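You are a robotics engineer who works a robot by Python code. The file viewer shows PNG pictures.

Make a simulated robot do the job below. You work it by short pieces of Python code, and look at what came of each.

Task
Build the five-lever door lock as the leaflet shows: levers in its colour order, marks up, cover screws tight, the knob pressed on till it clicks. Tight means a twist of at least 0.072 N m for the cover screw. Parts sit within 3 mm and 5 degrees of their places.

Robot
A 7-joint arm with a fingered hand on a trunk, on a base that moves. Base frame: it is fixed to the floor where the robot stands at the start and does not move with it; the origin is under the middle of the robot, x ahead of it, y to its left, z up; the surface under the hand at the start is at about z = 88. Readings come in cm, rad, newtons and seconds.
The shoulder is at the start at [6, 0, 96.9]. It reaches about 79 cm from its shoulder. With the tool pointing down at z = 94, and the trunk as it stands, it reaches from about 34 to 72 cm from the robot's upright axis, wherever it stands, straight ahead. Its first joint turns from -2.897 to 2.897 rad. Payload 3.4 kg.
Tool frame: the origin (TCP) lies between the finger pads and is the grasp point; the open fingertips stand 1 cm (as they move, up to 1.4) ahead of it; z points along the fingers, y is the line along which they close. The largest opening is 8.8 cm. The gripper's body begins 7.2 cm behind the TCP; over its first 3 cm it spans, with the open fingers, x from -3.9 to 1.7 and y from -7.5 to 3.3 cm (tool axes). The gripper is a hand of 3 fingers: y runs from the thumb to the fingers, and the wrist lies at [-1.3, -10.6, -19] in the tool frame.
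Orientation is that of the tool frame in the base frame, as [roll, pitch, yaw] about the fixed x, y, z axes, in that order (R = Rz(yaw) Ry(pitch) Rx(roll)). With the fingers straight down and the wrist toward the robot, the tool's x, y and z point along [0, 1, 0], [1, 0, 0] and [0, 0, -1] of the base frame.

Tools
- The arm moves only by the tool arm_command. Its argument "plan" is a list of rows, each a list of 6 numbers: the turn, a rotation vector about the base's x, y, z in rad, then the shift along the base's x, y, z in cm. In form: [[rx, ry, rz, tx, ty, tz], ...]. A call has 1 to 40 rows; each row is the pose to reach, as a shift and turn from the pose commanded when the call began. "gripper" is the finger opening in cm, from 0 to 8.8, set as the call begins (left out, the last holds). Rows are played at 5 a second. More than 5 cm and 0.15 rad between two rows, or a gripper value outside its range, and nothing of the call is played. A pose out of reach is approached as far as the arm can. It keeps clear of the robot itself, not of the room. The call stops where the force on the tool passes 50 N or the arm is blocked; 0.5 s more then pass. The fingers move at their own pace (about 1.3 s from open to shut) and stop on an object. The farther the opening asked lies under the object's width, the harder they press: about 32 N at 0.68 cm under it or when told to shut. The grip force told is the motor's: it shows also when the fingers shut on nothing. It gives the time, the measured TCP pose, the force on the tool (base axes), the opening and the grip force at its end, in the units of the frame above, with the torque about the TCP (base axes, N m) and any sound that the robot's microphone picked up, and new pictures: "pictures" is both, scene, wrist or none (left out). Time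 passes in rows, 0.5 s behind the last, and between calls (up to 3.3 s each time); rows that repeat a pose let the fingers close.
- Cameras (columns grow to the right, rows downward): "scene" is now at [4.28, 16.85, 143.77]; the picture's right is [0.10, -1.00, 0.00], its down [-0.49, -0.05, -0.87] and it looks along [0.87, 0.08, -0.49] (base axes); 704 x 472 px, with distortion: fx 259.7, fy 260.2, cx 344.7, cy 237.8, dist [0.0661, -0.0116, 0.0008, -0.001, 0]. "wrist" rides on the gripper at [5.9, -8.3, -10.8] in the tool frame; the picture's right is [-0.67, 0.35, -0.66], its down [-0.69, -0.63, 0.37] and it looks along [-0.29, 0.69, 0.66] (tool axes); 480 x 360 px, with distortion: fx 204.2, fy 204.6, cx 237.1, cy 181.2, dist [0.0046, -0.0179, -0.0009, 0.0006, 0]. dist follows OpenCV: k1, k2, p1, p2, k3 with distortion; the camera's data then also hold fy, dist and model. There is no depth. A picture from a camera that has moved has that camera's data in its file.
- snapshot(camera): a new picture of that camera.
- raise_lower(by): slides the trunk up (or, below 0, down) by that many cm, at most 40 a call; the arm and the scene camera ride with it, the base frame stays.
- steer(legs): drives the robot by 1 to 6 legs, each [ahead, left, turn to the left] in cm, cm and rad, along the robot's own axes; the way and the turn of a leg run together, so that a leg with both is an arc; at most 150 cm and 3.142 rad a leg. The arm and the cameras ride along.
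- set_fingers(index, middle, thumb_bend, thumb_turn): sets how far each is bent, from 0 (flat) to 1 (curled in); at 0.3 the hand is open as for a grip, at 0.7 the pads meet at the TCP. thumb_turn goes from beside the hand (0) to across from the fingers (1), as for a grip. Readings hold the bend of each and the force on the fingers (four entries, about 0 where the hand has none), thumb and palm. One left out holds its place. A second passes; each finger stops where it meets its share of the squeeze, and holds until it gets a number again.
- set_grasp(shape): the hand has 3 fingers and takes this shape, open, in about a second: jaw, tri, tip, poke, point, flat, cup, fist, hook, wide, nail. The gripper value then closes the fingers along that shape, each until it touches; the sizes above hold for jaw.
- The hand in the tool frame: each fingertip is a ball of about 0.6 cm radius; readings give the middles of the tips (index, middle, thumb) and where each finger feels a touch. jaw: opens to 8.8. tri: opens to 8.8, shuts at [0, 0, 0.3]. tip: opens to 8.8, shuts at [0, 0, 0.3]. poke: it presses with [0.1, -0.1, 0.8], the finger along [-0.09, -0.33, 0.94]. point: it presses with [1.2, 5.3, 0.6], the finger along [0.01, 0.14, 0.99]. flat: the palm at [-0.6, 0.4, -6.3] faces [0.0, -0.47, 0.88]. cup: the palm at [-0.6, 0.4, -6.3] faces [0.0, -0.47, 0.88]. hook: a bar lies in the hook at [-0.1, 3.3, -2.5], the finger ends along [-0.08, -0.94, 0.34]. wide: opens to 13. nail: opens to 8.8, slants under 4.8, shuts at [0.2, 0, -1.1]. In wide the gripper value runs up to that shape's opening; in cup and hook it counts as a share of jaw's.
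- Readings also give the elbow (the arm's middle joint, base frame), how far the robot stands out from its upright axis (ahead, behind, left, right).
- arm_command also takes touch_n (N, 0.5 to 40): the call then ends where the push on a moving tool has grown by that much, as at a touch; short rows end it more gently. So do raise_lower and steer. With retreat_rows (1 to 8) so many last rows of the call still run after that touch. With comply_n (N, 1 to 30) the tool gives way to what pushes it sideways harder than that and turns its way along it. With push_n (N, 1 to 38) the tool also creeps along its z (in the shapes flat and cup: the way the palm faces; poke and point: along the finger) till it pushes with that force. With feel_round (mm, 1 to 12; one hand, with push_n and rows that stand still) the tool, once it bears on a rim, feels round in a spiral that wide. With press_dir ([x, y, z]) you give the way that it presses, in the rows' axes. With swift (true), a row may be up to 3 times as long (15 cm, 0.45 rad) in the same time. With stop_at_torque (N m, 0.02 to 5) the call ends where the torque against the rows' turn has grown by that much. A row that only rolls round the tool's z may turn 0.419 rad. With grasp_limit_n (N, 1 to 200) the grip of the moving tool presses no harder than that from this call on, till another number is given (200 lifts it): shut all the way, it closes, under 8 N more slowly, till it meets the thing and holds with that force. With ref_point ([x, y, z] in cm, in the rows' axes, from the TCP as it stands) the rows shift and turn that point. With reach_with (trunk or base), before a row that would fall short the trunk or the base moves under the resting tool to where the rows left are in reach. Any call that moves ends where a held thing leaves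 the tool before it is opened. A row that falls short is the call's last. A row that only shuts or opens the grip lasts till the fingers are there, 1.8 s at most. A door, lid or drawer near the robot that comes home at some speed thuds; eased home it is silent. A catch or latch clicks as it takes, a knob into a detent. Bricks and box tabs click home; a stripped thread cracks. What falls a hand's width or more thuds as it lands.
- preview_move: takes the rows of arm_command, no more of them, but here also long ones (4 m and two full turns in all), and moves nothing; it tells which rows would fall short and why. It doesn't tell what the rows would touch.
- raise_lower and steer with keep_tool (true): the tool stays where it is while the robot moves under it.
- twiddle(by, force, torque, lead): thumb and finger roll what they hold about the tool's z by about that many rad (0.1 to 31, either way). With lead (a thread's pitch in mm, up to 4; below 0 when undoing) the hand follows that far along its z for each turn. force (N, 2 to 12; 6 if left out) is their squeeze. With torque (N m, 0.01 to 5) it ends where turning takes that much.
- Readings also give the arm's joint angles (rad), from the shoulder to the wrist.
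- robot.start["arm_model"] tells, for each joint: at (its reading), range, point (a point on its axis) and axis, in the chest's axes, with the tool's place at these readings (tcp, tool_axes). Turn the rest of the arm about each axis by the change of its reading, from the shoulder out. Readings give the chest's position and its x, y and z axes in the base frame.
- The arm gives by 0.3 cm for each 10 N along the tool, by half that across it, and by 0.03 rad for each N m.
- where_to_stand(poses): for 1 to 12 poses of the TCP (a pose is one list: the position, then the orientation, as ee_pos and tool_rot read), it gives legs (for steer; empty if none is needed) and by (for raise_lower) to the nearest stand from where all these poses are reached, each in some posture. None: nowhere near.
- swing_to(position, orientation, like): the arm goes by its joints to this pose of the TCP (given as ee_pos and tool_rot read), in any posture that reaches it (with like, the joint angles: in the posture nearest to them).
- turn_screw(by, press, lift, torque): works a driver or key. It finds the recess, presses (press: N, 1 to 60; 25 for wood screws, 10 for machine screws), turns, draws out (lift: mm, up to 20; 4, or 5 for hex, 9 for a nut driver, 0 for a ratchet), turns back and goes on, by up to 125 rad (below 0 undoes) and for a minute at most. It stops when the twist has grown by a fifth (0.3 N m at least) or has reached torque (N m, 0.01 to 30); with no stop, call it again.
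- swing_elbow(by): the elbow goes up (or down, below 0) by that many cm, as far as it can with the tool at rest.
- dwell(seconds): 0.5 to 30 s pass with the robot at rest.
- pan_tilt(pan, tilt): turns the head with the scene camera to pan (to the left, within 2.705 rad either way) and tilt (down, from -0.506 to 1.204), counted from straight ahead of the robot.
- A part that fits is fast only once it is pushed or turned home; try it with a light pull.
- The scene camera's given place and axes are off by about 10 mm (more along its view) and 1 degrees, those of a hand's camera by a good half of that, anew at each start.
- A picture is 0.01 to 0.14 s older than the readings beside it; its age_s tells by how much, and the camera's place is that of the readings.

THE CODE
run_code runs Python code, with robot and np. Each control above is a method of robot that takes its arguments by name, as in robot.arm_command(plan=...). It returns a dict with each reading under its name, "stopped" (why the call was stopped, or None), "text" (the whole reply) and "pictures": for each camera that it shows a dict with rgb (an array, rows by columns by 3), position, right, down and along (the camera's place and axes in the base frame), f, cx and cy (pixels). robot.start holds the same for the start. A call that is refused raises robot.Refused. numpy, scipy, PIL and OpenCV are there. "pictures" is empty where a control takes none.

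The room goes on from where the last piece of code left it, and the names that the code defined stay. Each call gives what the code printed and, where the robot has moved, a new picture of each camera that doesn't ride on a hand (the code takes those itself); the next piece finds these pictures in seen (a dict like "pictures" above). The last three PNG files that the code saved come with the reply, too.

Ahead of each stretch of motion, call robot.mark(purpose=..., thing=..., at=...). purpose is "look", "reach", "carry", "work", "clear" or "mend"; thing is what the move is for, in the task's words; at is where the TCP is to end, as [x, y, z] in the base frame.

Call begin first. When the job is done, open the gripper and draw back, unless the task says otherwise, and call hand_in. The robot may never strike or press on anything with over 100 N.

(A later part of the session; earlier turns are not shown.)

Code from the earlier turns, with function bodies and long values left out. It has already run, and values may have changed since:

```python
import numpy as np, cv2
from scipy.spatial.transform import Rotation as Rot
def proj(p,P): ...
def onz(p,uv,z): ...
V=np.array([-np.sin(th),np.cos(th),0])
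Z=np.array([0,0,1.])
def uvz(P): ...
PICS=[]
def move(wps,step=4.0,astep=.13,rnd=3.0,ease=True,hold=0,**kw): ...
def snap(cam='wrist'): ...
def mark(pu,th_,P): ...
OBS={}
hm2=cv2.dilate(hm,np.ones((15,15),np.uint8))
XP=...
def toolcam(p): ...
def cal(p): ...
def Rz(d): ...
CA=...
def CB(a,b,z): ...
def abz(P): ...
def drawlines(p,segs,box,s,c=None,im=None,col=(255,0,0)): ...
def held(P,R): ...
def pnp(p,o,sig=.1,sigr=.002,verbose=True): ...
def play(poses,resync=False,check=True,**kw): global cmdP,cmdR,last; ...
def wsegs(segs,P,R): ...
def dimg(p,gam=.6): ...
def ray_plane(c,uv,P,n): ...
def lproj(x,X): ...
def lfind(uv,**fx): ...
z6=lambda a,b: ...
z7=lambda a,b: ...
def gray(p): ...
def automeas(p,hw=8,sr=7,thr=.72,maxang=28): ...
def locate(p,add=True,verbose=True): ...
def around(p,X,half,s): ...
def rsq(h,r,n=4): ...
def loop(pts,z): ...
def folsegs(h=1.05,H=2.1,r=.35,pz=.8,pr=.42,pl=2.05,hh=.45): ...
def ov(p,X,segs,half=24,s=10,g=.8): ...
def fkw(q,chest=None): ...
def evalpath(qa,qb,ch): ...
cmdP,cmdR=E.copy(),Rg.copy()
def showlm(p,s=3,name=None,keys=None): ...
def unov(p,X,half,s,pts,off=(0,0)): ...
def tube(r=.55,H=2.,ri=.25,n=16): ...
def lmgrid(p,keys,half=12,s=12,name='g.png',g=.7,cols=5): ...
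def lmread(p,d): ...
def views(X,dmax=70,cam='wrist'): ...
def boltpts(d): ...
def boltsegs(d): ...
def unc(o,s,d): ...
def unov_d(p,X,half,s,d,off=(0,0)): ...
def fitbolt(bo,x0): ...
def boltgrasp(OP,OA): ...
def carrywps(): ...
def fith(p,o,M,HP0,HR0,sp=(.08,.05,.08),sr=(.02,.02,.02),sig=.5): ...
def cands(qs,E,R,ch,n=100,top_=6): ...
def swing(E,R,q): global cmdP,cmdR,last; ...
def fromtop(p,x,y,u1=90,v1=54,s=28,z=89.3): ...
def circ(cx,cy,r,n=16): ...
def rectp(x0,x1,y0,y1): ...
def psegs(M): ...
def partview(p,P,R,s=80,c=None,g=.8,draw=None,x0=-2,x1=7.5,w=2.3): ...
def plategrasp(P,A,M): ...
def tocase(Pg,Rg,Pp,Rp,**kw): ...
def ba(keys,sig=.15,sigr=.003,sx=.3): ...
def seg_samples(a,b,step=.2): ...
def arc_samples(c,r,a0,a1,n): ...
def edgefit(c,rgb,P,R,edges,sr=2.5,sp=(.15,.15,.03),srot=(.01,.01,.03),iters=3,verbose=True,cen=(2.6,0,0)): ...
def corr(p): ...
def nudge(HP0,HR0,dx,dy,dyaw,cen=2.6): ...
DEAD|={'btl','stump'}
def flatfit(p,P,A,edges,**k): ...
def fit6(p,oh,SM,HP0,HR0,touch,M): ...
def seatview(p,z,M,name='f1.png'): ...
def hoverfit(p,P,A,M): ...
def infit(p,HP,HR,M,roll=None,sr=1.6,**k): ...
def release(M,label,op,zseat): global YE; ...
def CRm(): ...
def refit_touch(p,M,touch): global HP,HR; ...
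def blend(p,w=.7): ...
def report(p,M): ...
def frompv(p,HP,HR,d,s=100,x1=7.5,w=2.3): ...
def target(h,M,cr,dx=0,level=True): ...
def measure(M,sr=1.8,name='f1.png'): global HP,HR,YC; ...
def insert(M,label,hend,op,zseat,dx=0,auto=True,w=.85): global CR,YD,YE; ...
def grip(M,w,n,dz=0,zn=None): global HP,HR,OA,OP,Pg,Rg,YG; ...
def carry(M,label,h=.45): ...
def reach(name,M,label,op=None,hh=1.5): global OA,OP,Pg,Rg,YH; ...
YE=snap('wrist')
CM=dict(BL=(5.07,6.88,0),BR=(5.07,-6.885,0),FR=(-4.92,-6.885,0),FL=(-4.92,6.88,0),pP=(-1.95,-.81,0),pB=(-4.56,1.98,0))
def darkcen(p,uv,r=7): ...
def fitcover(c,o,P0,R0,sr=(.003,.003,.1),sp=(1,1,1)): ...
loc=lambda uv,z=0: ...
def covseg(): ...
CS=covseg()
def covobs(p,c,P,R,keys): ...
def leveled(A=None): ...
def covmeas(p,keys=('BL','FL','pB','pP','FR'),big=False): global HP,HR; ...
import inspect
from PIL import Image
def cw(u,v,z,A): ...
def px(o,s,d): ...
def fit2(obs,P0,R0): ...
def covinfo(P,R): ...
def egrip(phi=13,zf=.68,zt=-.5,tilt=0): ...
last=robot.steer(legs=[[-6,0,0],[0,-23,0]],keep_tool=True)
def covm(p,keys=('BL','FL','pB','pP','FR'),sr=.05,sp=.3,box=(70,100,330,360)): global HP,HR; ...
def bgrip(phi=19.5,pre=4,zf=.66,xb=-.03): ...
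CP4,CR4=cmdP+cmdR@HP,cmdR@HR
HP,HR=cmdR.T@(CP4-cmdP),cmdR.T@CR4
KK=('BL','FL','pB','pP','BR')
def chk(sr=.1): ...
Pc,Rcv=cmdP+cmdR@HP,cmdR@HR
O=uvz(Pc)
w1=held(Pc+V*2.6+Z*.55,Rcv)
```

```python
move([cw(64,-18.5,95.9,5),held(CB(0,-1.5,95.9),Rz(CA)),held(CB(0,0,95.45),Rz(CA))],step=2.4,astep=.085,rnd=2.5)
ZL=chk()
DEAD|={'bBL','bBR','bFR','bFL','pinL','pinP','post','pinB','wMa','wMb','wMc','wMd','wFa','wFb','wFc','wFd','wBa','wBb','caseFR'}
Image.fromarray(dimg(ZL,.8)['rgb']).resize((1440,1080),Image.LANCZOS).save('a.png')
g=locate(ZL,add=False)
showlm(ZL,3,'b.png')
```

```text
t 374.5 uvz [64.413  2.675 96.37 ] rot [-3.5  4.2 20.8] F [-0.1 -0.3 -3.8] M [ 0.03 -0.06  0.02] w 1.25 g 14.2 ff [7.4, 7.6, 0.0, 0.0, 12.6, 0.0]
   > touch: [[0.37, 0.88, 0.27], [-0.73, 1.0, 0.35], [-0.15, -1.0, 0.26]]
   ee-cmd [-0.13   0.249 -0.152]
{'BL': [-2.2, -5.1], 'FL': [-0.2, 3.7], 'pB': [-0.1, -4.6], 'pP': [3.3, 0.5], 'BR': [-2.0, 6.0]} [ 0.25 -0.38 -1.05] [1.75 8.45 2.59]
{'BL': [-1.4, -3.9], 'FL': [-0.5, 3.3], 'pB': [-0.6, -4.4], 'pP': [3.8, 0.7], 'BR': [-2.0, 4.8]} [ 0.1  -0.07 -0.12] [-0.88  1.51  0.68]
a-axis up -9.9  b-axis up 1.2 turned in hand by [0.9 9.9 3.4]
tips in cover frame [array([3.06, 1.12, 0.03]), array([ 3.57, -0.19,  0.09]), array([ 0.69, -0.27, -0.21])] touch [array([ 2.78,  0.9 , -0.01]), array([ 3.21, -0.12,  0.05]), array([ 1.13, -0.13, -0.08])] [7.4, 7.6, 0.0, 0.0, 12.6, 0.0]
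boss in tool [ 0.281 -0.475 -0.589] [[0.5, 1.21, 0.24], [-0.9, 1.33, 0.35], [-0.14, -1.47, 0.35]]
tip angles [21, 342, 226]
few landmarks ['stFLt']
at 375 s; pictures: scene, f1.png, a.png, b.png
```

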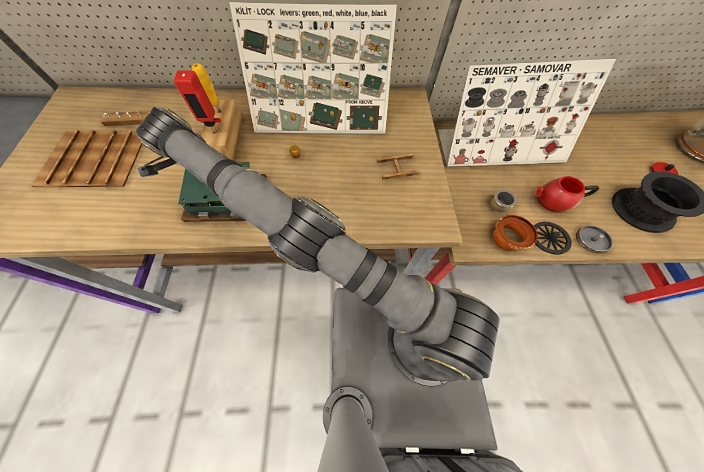

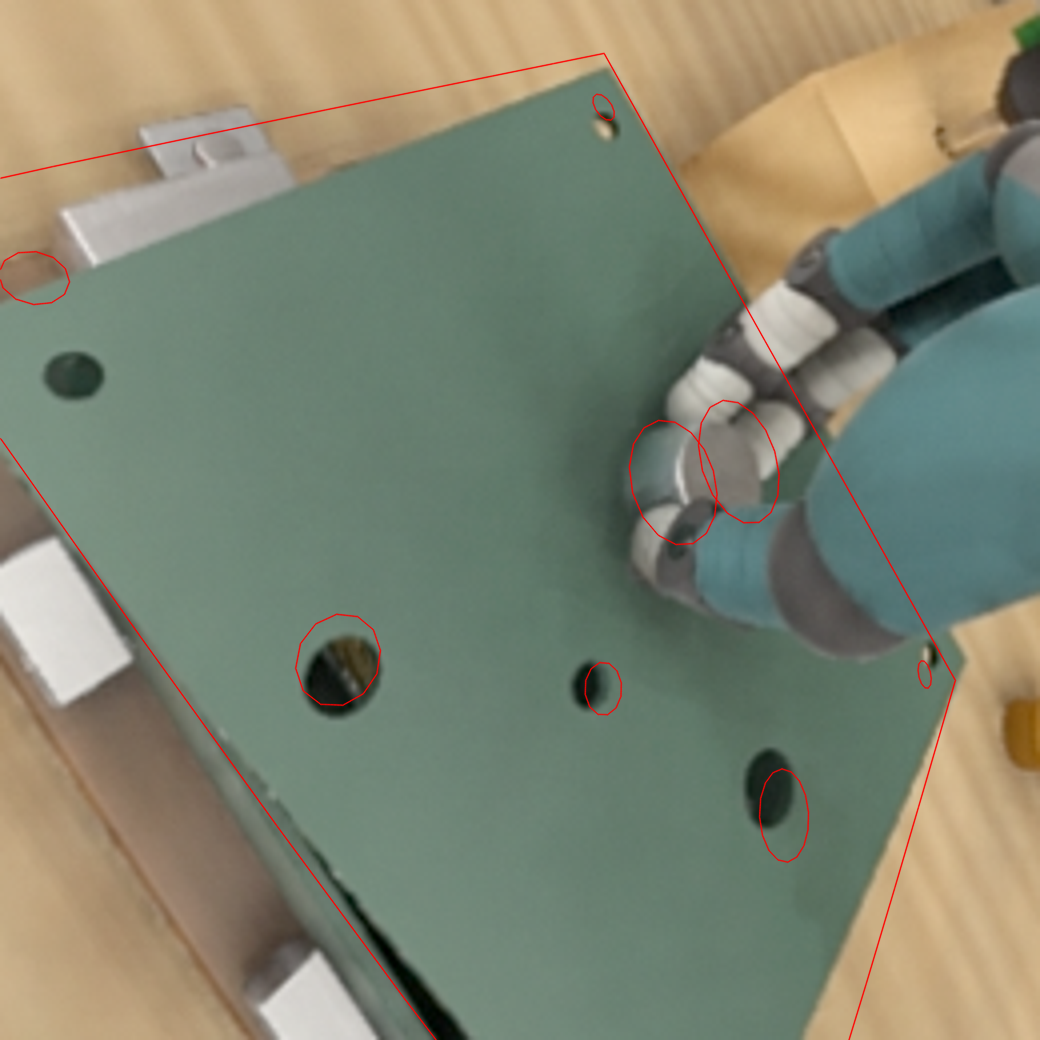

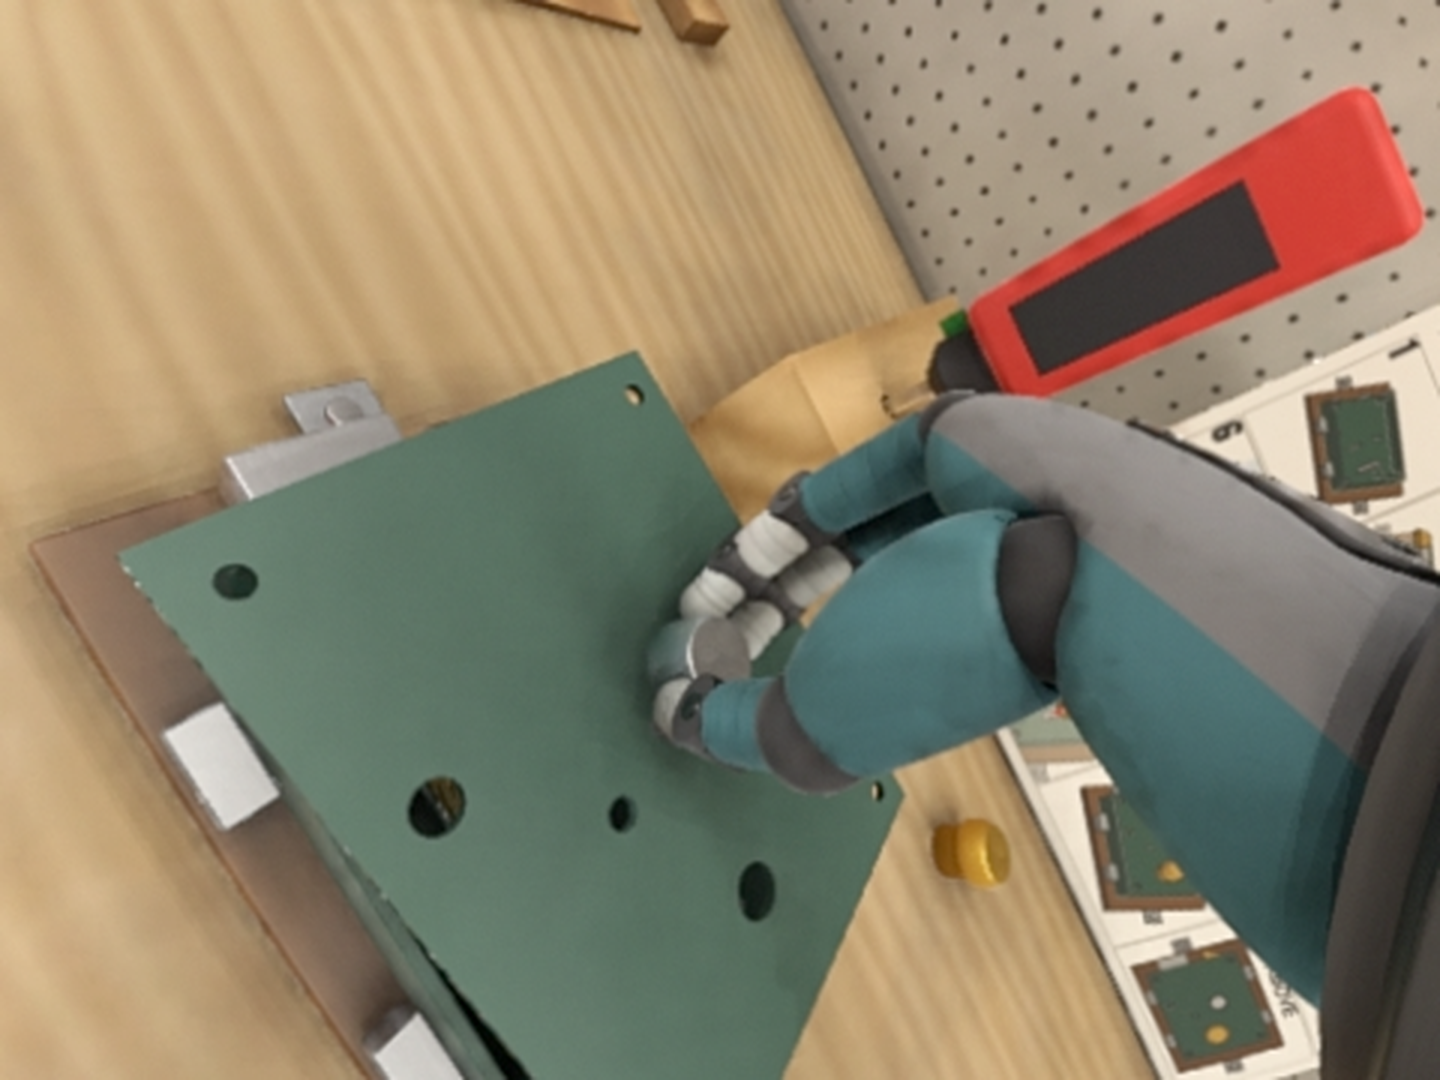

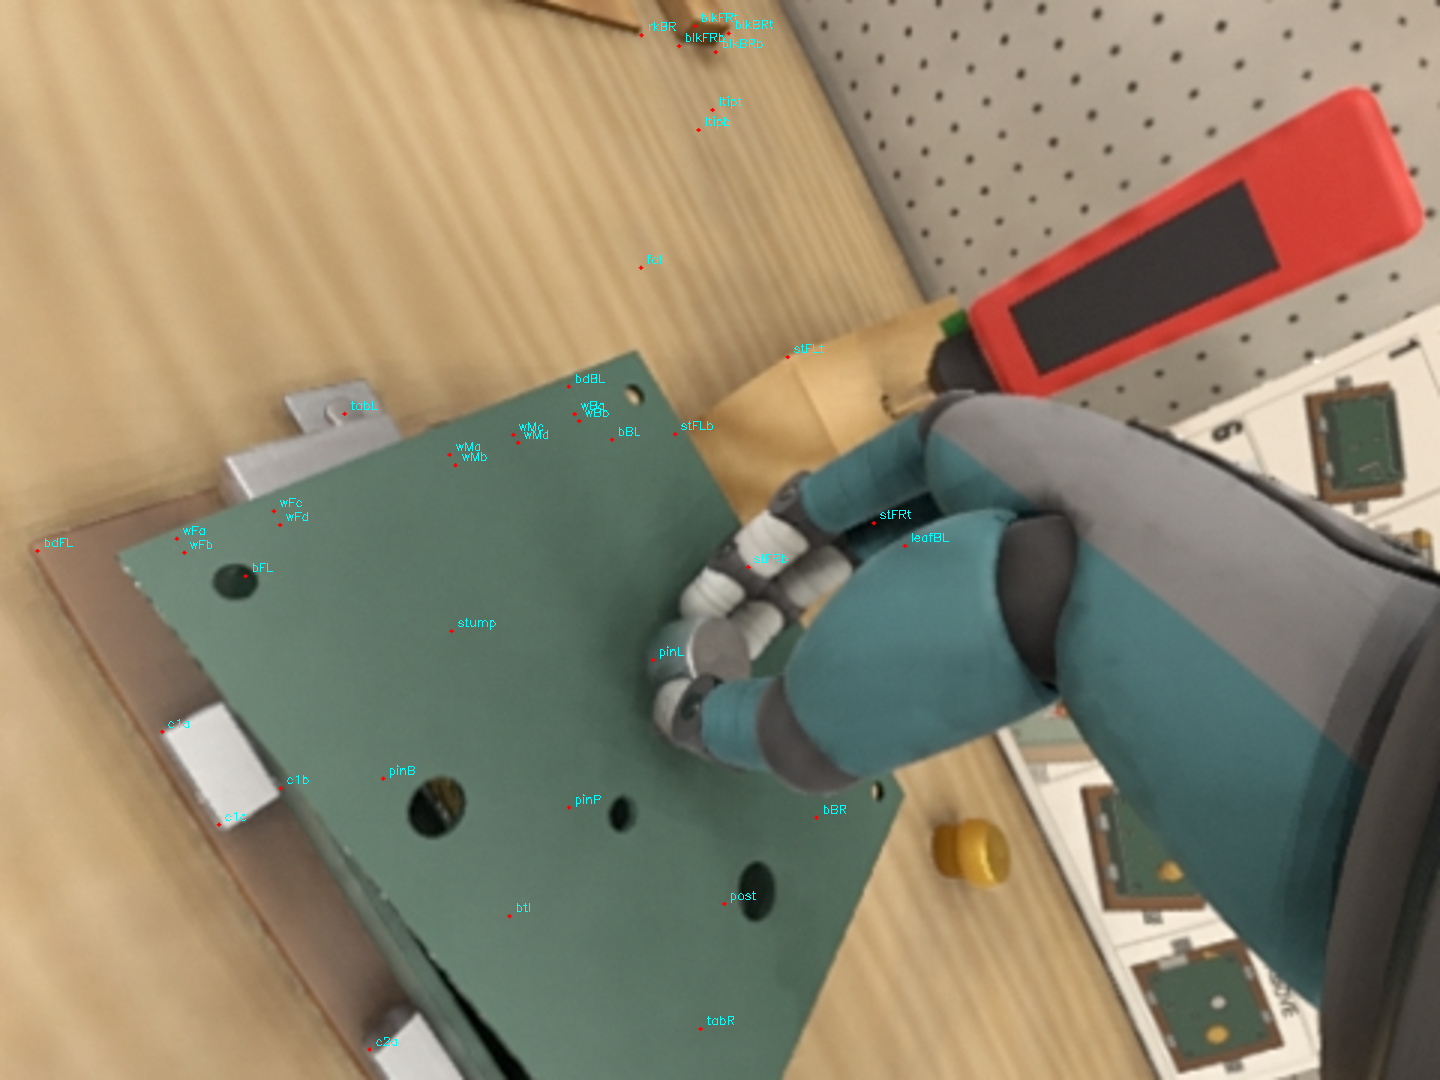

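```python
o=px((60,100),4,dict(BL=(606,127),FL=(74,376),pB=(342,676),pP=(590,685),sp=(768,789),BR=(930,655)))
HP,HR=fitcover(toolcam(ZL),o,cmdR.T@(CB(0,0,95.45)-cmdP),cmdR.T@Rz(CA),sr=(.3,.3,.3),sp=(1,1,1))
print('tips',[np.round(HR.T@(np.array(t)-HP),2) for t in last['fingertips']],'boss in tool',HP+HR@np.array([1.42,.5,.75]))
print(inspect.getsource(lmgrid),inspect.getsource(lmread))
Image.fromarray(drawlines(dimg(ZL,.8),wsegs(CS,HP,HR),(20,100,320,360),4,c=toolcam(ZL))).save('f1.png')
ZL['fix']=((ZL['ee']+cmdP)/2,cmdR)
lmgrid(ZL,['bdFL','tabL','c1a','c1b','c1c','c2a','stFLt','rkBR'])
```

```text
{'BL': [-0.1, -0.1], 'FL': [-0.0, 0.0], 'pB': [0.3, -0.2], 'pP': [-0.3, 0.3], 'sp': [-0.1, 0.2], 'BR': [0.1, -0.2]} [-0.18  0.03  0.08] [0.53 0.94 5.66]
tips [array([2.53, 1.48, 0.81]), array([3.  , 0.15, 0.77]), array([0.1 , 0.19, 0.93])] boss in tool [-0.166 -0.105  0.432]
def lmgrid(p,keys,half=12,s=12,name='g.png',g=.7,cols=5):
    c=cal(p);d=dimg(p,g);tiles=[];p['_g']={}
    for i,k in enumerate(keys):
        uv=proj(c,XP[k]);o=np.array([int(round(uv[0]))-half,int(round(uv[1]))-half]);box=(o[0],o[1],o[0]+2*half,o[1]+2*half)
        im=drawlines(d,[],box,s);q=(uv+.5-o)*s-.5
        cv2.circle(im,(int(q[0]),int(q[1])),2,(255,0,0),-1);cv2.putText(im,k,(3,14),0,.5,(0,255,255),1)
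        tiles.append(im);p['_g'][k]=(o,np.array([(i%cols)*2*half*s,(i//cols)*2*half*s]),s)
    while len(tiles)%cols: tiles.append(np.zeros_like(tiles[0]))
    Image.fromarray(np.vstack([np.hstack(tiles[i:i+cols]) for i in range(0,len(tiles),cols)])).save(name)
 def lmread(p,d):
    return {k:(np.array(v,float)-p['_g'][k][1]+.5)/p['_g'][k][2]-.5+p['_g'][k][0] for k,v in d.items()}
at 375 s; pictures: f1.png, g.png
```

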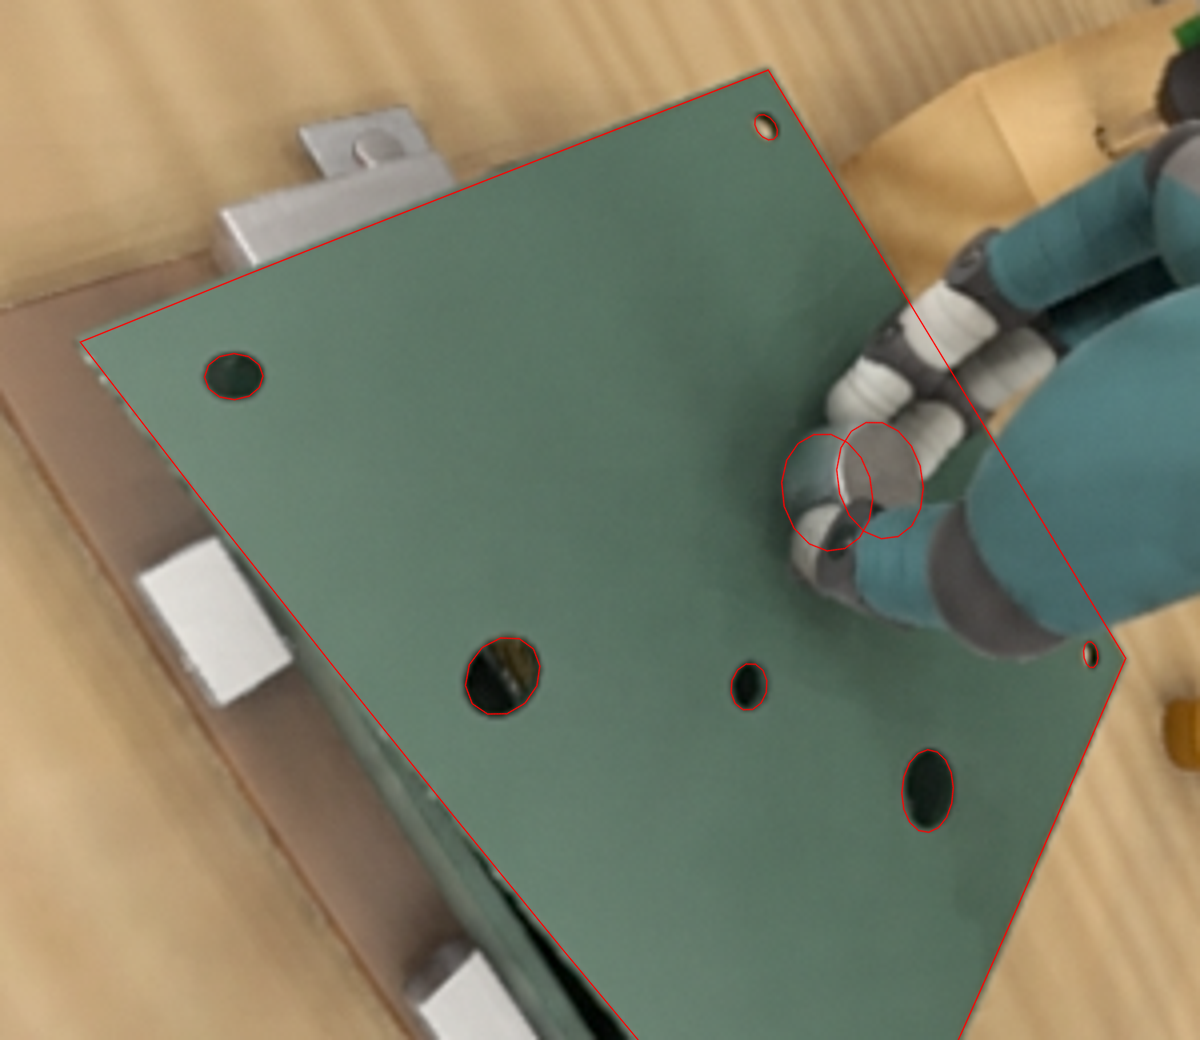

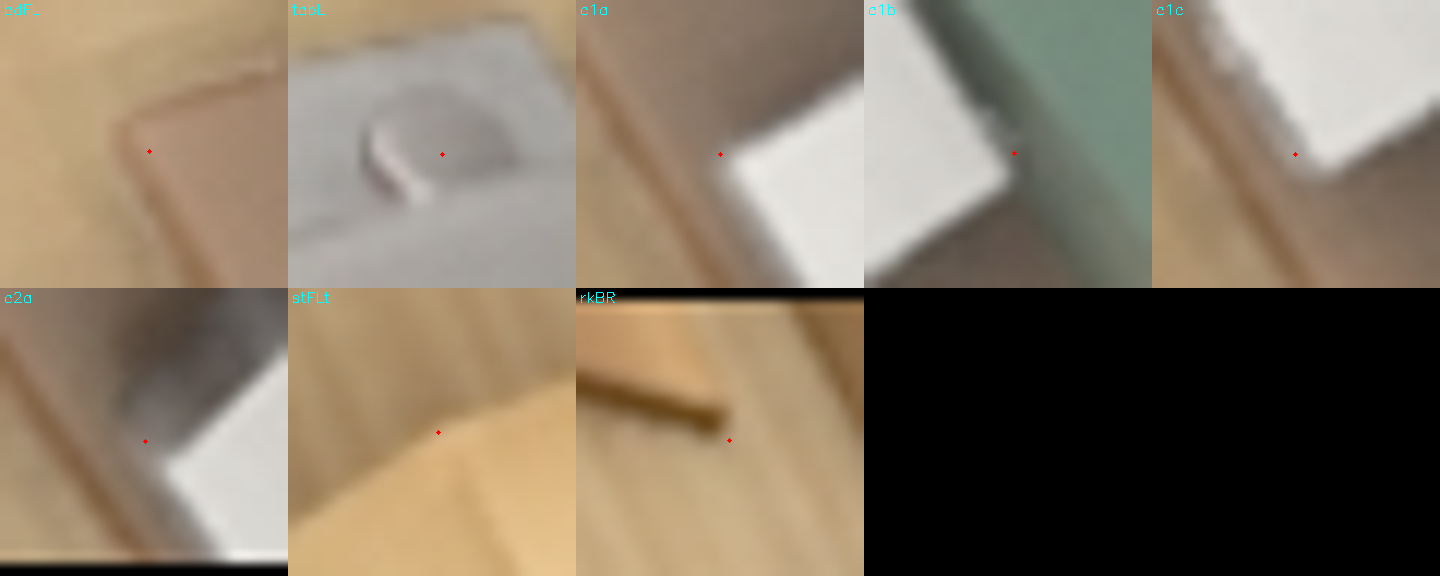

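```python
o=lmread(ZL,dict(bdFL=(124,128),tabL=(438,150),c1a=(722,160),c1b=(1020,177),c1c=(1322,184),c2a=(158,470),stFLt=(440,430),rkBR=(728,420)))
pnp(ZL,o,sig=.15,sigr=.005)
def where(p):
    P,R=p['fix'];Pc,Rw=P+R@HP,R@HR
    e=np.degrees(Rot.from_matrix(Rz(CA).T@Rw).as_rotvec())
    print('hand vs cmd',uvz(P-p['cmd'][0]),np.round(np.degrees(uvz(Rot.from_matrix(R@p['cmd'][1].T).as_rotvec())),2))
    print('cover origin',abz(Pc),'rot err',np.round(e,2),{k:np.round(abz(Pc+Rw@CM[k])-CM[k],2).tolist() for k in('sp','pP','BL','FL','FR','BR')});return Pc,Rw
where(ZL)
print({k:abz(XP[k]) for k in o}, {k:len(OBS[k]) for k in o})
print(last['joint angles'])
```

```text
pnp [ 0.03  -0.026 -0.089] [-0.373 -0.544  0.001] {'bdFL': [0.3, 1.8], 'tabL': [0.1, -0.5], 'c1a': [-0.3, 0.8], 'c1b': [0.1, -0.6], 'c1c': [-1.9, -0.7], 'c2a': [0.3, -0.1], 'stFLt': [0.7, 0.0], 'rkBR': [-0.2, 0.2]}
hand vs cmd [-0.1    0.222 -0.241] [-0.57 -0.65 -0.24]
cover origin [-0.002  0.053 95.127] rot err [-0.07  0.34  5.41] {'sp': [0.45, 0.04, 95.13], 'pP': [0.08, -0.13, 95.14], 'BL': [-0.67, 0.5, 95.09], 'FL': [-0.63, -0.44, 95.15], 'FR': [0.67, -0.38, 95.16], 'BR': [0.62, 0.56, 95.1]}
{'bdFL': array([-7.331,  9.533, 89.5  ]), 'tabL': array([ 0.089, 11.166, 88.51 ]), 'c1a': array([-7.117,  5.004, 90.6  ]), 'c1b': array([-5.967,  2.809, 90.6  ]), 'c1c': array([-7.133,  2.832, 90.6  ]), 'c2a': array([-7.068, -2.873, 90.6  ]), 'stFLt': array([12.572,  7.053, 95.031]), 'rkBR': array([25.289, 28.557, 88.331])} {'bdFL': 1, 'tabL': 9, 'c1a': 1, 'c1b': 1, 'c1c': 1, 'c2a': 1, 'stFLt': 10, 'rkBR': 3}
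[-1.127, 1.114, -0.459, 0.6, 0.065, 1.021, 0.6]
at 375 s; pictures: none, as the robot has not moved
```

```python
names={id(v):k for k,v in globals().items() if isinstance(v,dict) and 'rgb' in v and len(k)<=3}
X=XP['c1c']
L_=[]
for p in PICS:
    if p.get('cam')!='wrist' or p is ZL: continue
    c=cal(p);uv=proj(c,X);d=X-c['position']
    if d@c['along']>0 and 15<uv[0]<465 and 15<uv[1]<345 and np.linalg.norm(d)<24 and not hm2[int(uv[1]),int(uv[0])]:
        n=sum(p['id'] in OBS[k] for k in OBS)
        L_.append((p['id'],names.get(id(p)),np.round(abz(c['position']),0).tolist(),np.round(uv).tolist(),n,p.get('fix') is not None))
for l in L_: print(l)
print(abz(cal(ZL)['position']))
```

```text
(3, 'C2', [-10.0, 0.0, 111.0], [78.0, 240.0], 29, True)
(61, 'W5', [-8.0, 1.0, 108.0], [37.0, 252.0], 14, True)
(62, 'W6', [-9.0, 1.0, 103.0], [34.0, 236.0], 0, True)
(63, 'W7', [-9.0, 1.0, 106.0], [39.0, 246.0], 12, True)
(67, 'W11', [-9.0, -7.0, 105.0], [183.0, 214.0], 7, True)
(68, 'W12', [-9.0, -7.0, 102.0], [205.0, 192.0], 0, True)
(69, 'W13', [-7.0, -7.0, 110.0], [143.0, 217.0], 0, True)
(82, 'Y4', [-8.0, -6.0, 107.0], [153.0, 191.0], 18, True)
(83, 'Y5', [-8.0, -7.0, 105.0], [169.0, 178.0], 0, True)
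(84, 'Y6', [-8.0, -7.0, 103.0], [177.0, 170.0], 0, True)
(85, 'Y7', [-8.0, -6.0, 107.0], [155.0, 189.0], 0, True)
(88, None, [-8.0, -7.0, 104.0], [172.0, 172.0], 0, True)
(89, None, [-8.0, -7.0, 103.0], [178.0, 165.0], 0, True)
(90, None, [-8.0, -7.0, 102.0], [184.0, 160.0], 0, False)
(91, None, [-8.0, -7.0, 102.0], [182.0, 162.0], 0, True)
(92, None, [-8.0, -8.0, 104.0], [176.0, 169.0], 0, True)
(93, None, [-8.0, -8.0, 104.0], [182.0, 165.0], 0, True)
(96, None, [-8.0, -7.0, 104.0], [169.0, 176.0], 0, True)
(97, None, [-8.0, -6.0, 103.0], [174.0, 168.0], 0, True)
(98, None, [-8.0, -6.0, 103.0], [174.0, 168.0], 0, True)
(101, None, [-8.0, -7.0, 105.0], [169.0, 177.0], 0, True)
(102, None, [-8.0, -6.0, 102.0], [179.0, 165.0], 0, True)
(103, None, [-8.0, -6.0, 102.0], [179.0, 164.0], 0, True)
(104, None, [-8.0, -7.0, 102.0], [180.0, 161.0], 0, True)
(107, None, [-7.0, -6.0, 104.0], [162.0, 171.0], 0, True)
(108, None, [-7.0, -7.0, 104.0], [169.0, 171.0], 0, True)
(109, None, [-6.0, -6.0, 105.0], [169.0, 185.0], 0, True)
(110, None, [-5.0, -7.0, 104.0], [174.0, 176.0], 0, True)
(111, None, [-5.0, -7.0, 104.0], [175.0, 174.0], 0, True)
(112, None, [-8.0, -8.0, 104.0], [178.0, 166.0], 0, True)
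(113, 'YF', [-8.0, -8.0, 103.0], [184.0, 162.0], 0, True)
(117, None, [-8.0, -7.0, 105.0], [166.0, 176.0], 0, True)
(118, None, [-8.0, -6.0, 103.0], [175.0, 168.0], 0, True)
(119, None, [-8.0, -6.0, 103.0], [176.0, 168.0], 0, True)
(123, None, [-8.0, -7.0, 105.0], [166.0, 176.0], 0, True)
(124, None, [-8.0, -6.0, 103.0], [177.0, 170.0], 0, True)
(125, None, [-8.0, -6.0, 103.0], [177.0, 170.0], 0, True)
(129, None, [-8.0, -7.0, 105.0], [168.0, 176.0], 0, True)
(130, None, [-8.0, -6.0, 103.0], [174.0, 170.0], 0, True)
(131, None, [-8.0, -6.0, 105.0], [164.0, 180.0], 0, True)
(135, 'YC', [-8.0, -7.0, 104.0], [169.0, 175.0], 0, True)
(136, 'YD', [-8.0, -6.0, 103.0], [176.0, 168.0], 0, True)
(137, None, [-8.0, -7.0, 103.0], [176.0, 168.0], 0, True)
(138, 'YE', [-8.0, -6.0, 109.0], [146.0, 195.0], 0, True)
[ -7.672   4.293 106.994]
at 375 s; pictures: none, as the robot has not moved
```

```python
def goal(p,Pt,Rt):
    # command that brings the held part to (Pt,Rt), given the hand's true pose in p
    P,R=p['fix'];Pc,Rw=P+R@HP,R@HR;D=Rt@Rw.T
    Pn=Pt-D@(Pc-P);return p['cmd'][0]+(Pn-P),D@p['cmd'][1]
OFF=(ZL['fix'][0]-cmdP,ZL['fix'][1]@cmdR.T)
move([goal(ZL,CB(0,0,95.1),Rz(CA))],step=.3,astep=.03,touch_n=2.5)
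ZM=snap('wrist');ZM['fix']=(cmdP+OFF[0],OFF[1]@cmdR)
covm(ZM,keys=KK,sr=.1,box=(20,100,320,360));where(ZM)
uv=proj(toolcam(ZM),HP+HR@CM['sp']);print(uv,proj(cal(ZM),XP['post']))
Image.fromarray(drawlines(dimg(ZM,.5),[],(int(uv[0])-25,int(uv[1])-20,int(uv[0])+25,int(uv[1])+20),20)).save('a.png')
lmgrid(ZM,['bdFL','tabL','c1a','c1b','c1c','c2a','stFLt','rkBR'])
```

```text
t 376.2 uvz [64.687  2.444 96.43 ] rot [-3.4  4.2 15.4] F [ 0.2 -0.  -3.9] M [ 0.04 -0.05  0.02] w 1.24 g 13.2 ff [8.3, 7.1, 0.0, 0.0, 13.1, 0.0]
   > touch: [[0.41, 0.97, 0.41], [-0.69, 0.99, 0.49], [0.02, -0.98, 0.17]]
   ee-cmd [ 0.071  0.209 -0.075]
{'BL': [-0.1, -0.0], 'FL': [0.1, -0.1], 'pB': [0.1, 0.1], 'pP': [-0.3, 0.3], 'BR': [0.1, -0.2]} [ 0.14 -0.02 -0.07] [ 0.08 -0.65 -2.51]
{'BL': [0.0, 0.0], 'FL': [-0.0, -0.1], 'pB': [0.2, -0.0], 'pP': [-0.3, 0.2], 'BR': [0.1, -0.2]} [-0.01  0.01  0.01] [ 0.01 -0.03 -0.03]
a-axis up 0.7  b-axis up 0.2 turned in hand by [ 0.1 -0.7 -2.5]
tips in cover frame [array([2.52, 1.46, 0.72]), array([3.04, 0.15, 0.68]), array([0.23, 0.22, 0.94])] touch [array([2.31, 1.29, 0.58]), array([2.65, 0.24, 0.56]), array([0.58, 0.38, 1.  ])] [8.3, 7.1, 0.0, 0.0, 13.1, 0.0]
hand vs cmd [-0.1    0.222 -0.241] [-0.57 -0.65 -0.24]
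cover origin [-0.042  0.135 95.153] rot err [ 0.14 -0.74 -2.53] {'sp': [-0.25, 0.16, 95.14], 'pP': [-0.08, 0.22, 95.13], 'BL': [0.26, -0.1, 95.24], 'FL': [0.27, 0.35, 95.11], 'FR': [-0.34, 0.36, 95.07], 'BR': [-0.35, -0.08, 95.2]}
[249.096 298.616] [246.697 296.369]
at 376 s; pictures: scene, f1.png, a.png, g.png
```

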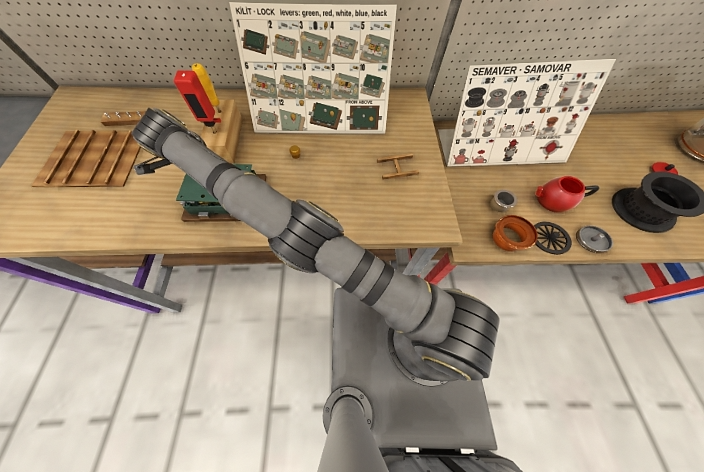

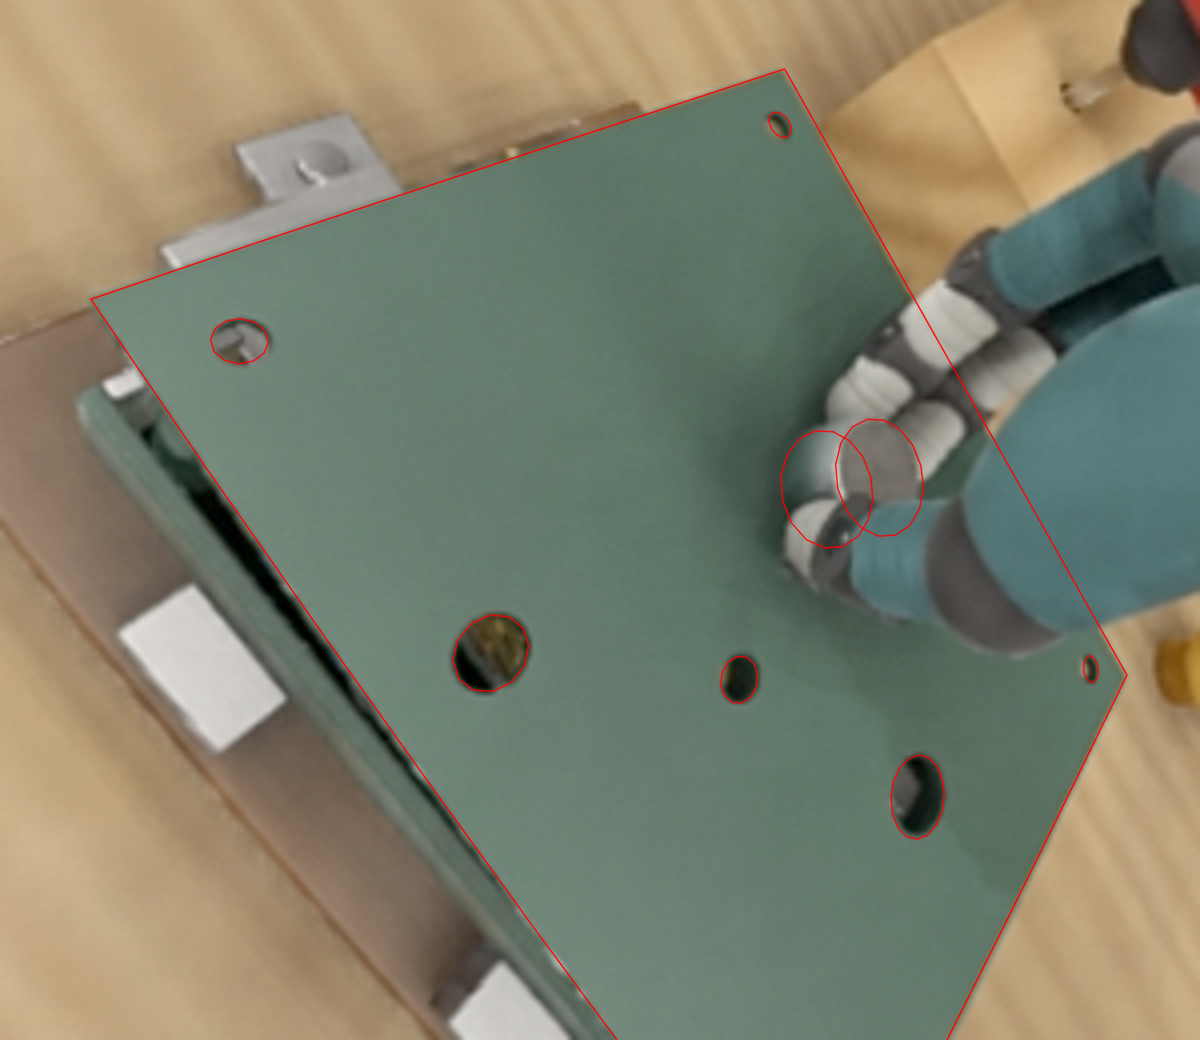

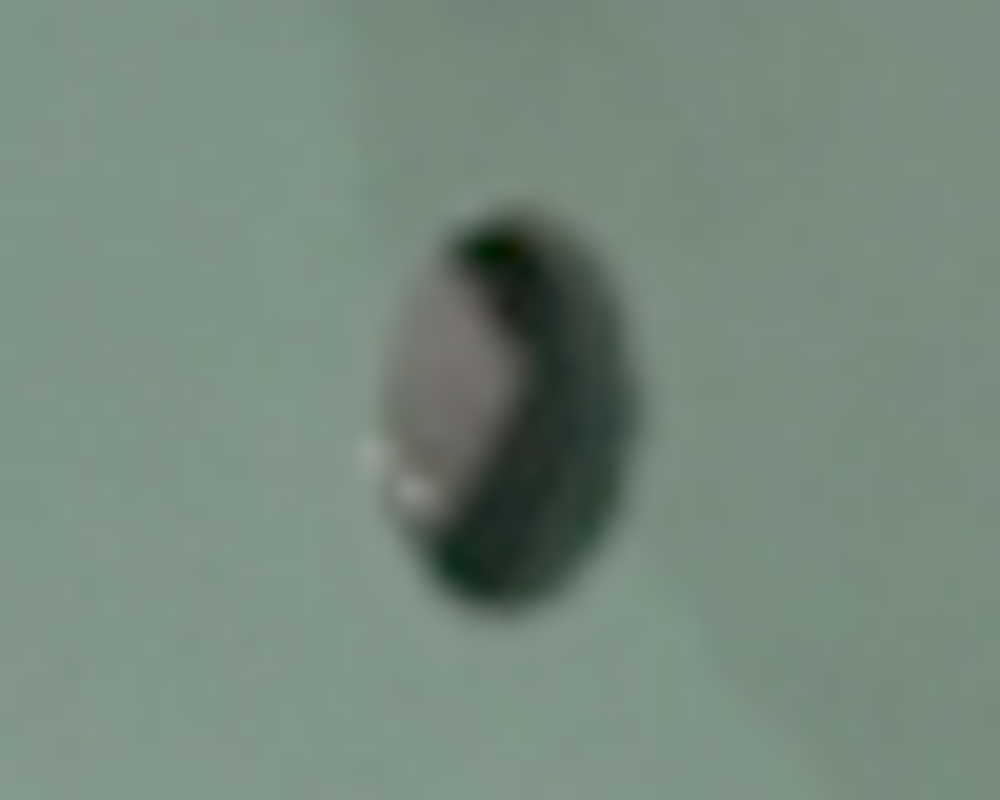

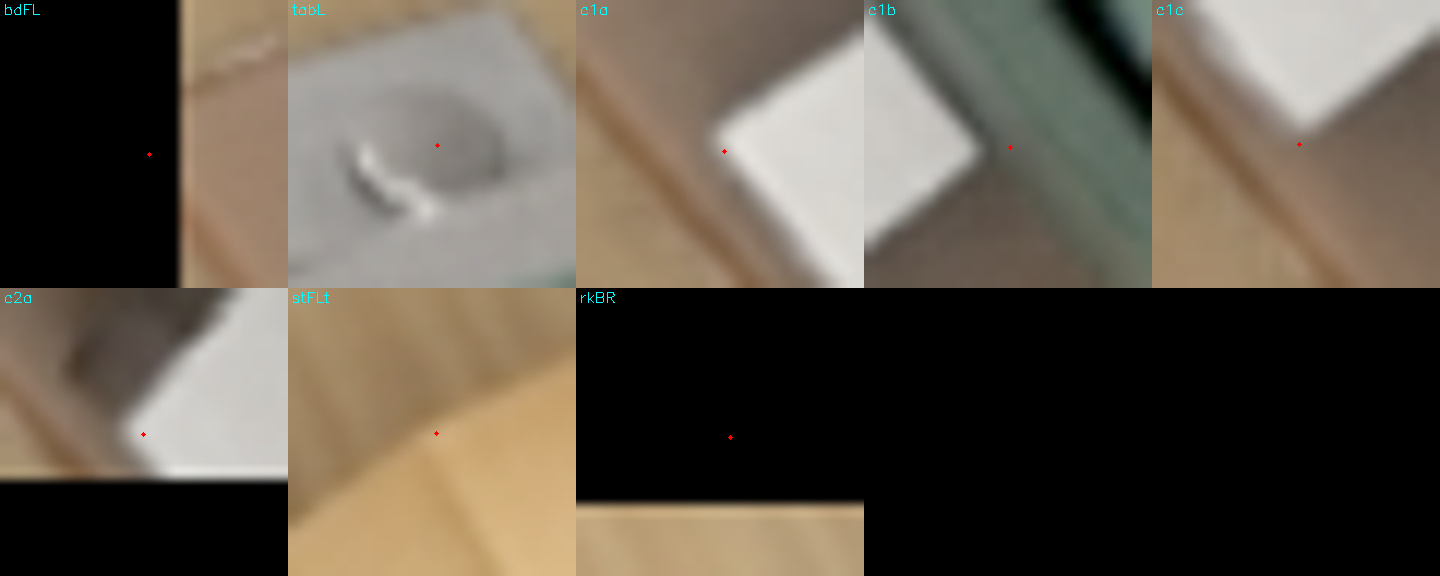

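```python
o=lmread(ZM,dict(tabL=(430,146),c1a=(710,138),c1b=(984,152),c1c=(1303,138),c2a=(120,432),stFLt=(428,425)))
pnp(ZM,o,sig=.15,sigr=.005);Pc,Rw=where(ZM)
sq=[CB(-.36+x,-4.81+y,94.59) for x,y in((.4,.4),(.4,-.4),(-.4,-.4),(-.4,.4))]
segs=[(sq[i],sq[(i+1)%4]) for i in range(4)]
for z in (0,-.3):
    c_=[Pc+Rw@(CM['sp']+[.65*np.cos(t),.65*np.sin(t),z]) for t in np.linspace(0,2*np.pi,25)];segs+=list(zip(c_[:-1],c_[1:]))
Image.fromarray(drawlines(dimg(ZM,.5),segs,(224,278,274,318),20,c=cal(ZM))).save('a.png')
for k,v in px((224,278),20,dict(c1=(532,375),c2=(437,535),c3=(447,255))).items(): print(k,abz(onz(cal(ZM),v,94.59)))
# earlier view of the post
uv=proj(cal(YE),XP['post']);b=(int(uv[0])-25,int(uv[1])-20,int(uv[0])+25,int(uv[1])+20)
Image.fromarray(drawlines(dimg(YE,.6),segs[:4],b,20,c=cal(YE))).save('b.png')
rim=[(CB(-5.9,7.92,92.83),CB(-5.9,-7.92,92.83)),(CB(-5.9,7.92,92.83),CB(6,7.92,92.83))]
Image.fromarray(drawlines(dimg(ZM,.7),rim,(20,160,200,360),6,c=cal(ZM))).save('c.png')
```

```text
pnp [-0.066 -0.067 -0.121] [ 0.025 -0.093 -0.006] {'tabL': [0.0, 0.2], 'c1a': [-0.1, 0.8], 'c1b': [0.7, -0.7], 'c1c': [-1.9, 0.0], 'c2a': [0.2, -0.3], 'stFLt': [0.3, 0.2]}
hand vs cmd [ 0.005  0.143 -0.196] [-0.24 -0.02 -0.16]
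cover origin [ 0.052  0.058 95.212] rot err [ 0.46 -0.12 -2.45] {'sp': [-0.15, 0.08, 95.17], 'pP': [0.02, 0.14, 95.2], 'BL': [0.34, -0.16, 95.28], 'FL': [0.35, 0.26, 95.26], 'FR': [-0.24, 0.27, 95.15], 'BR': [-0.25, -0.15, 95.17]}
c1 [-0.012 -5.169 94.59 ]
c2 [-0.691 -5.168 94.59 ]
c3 [-0.022 -4.568 94.59 ]
at 376 s; pictures: a.png, b.png, c.png
```

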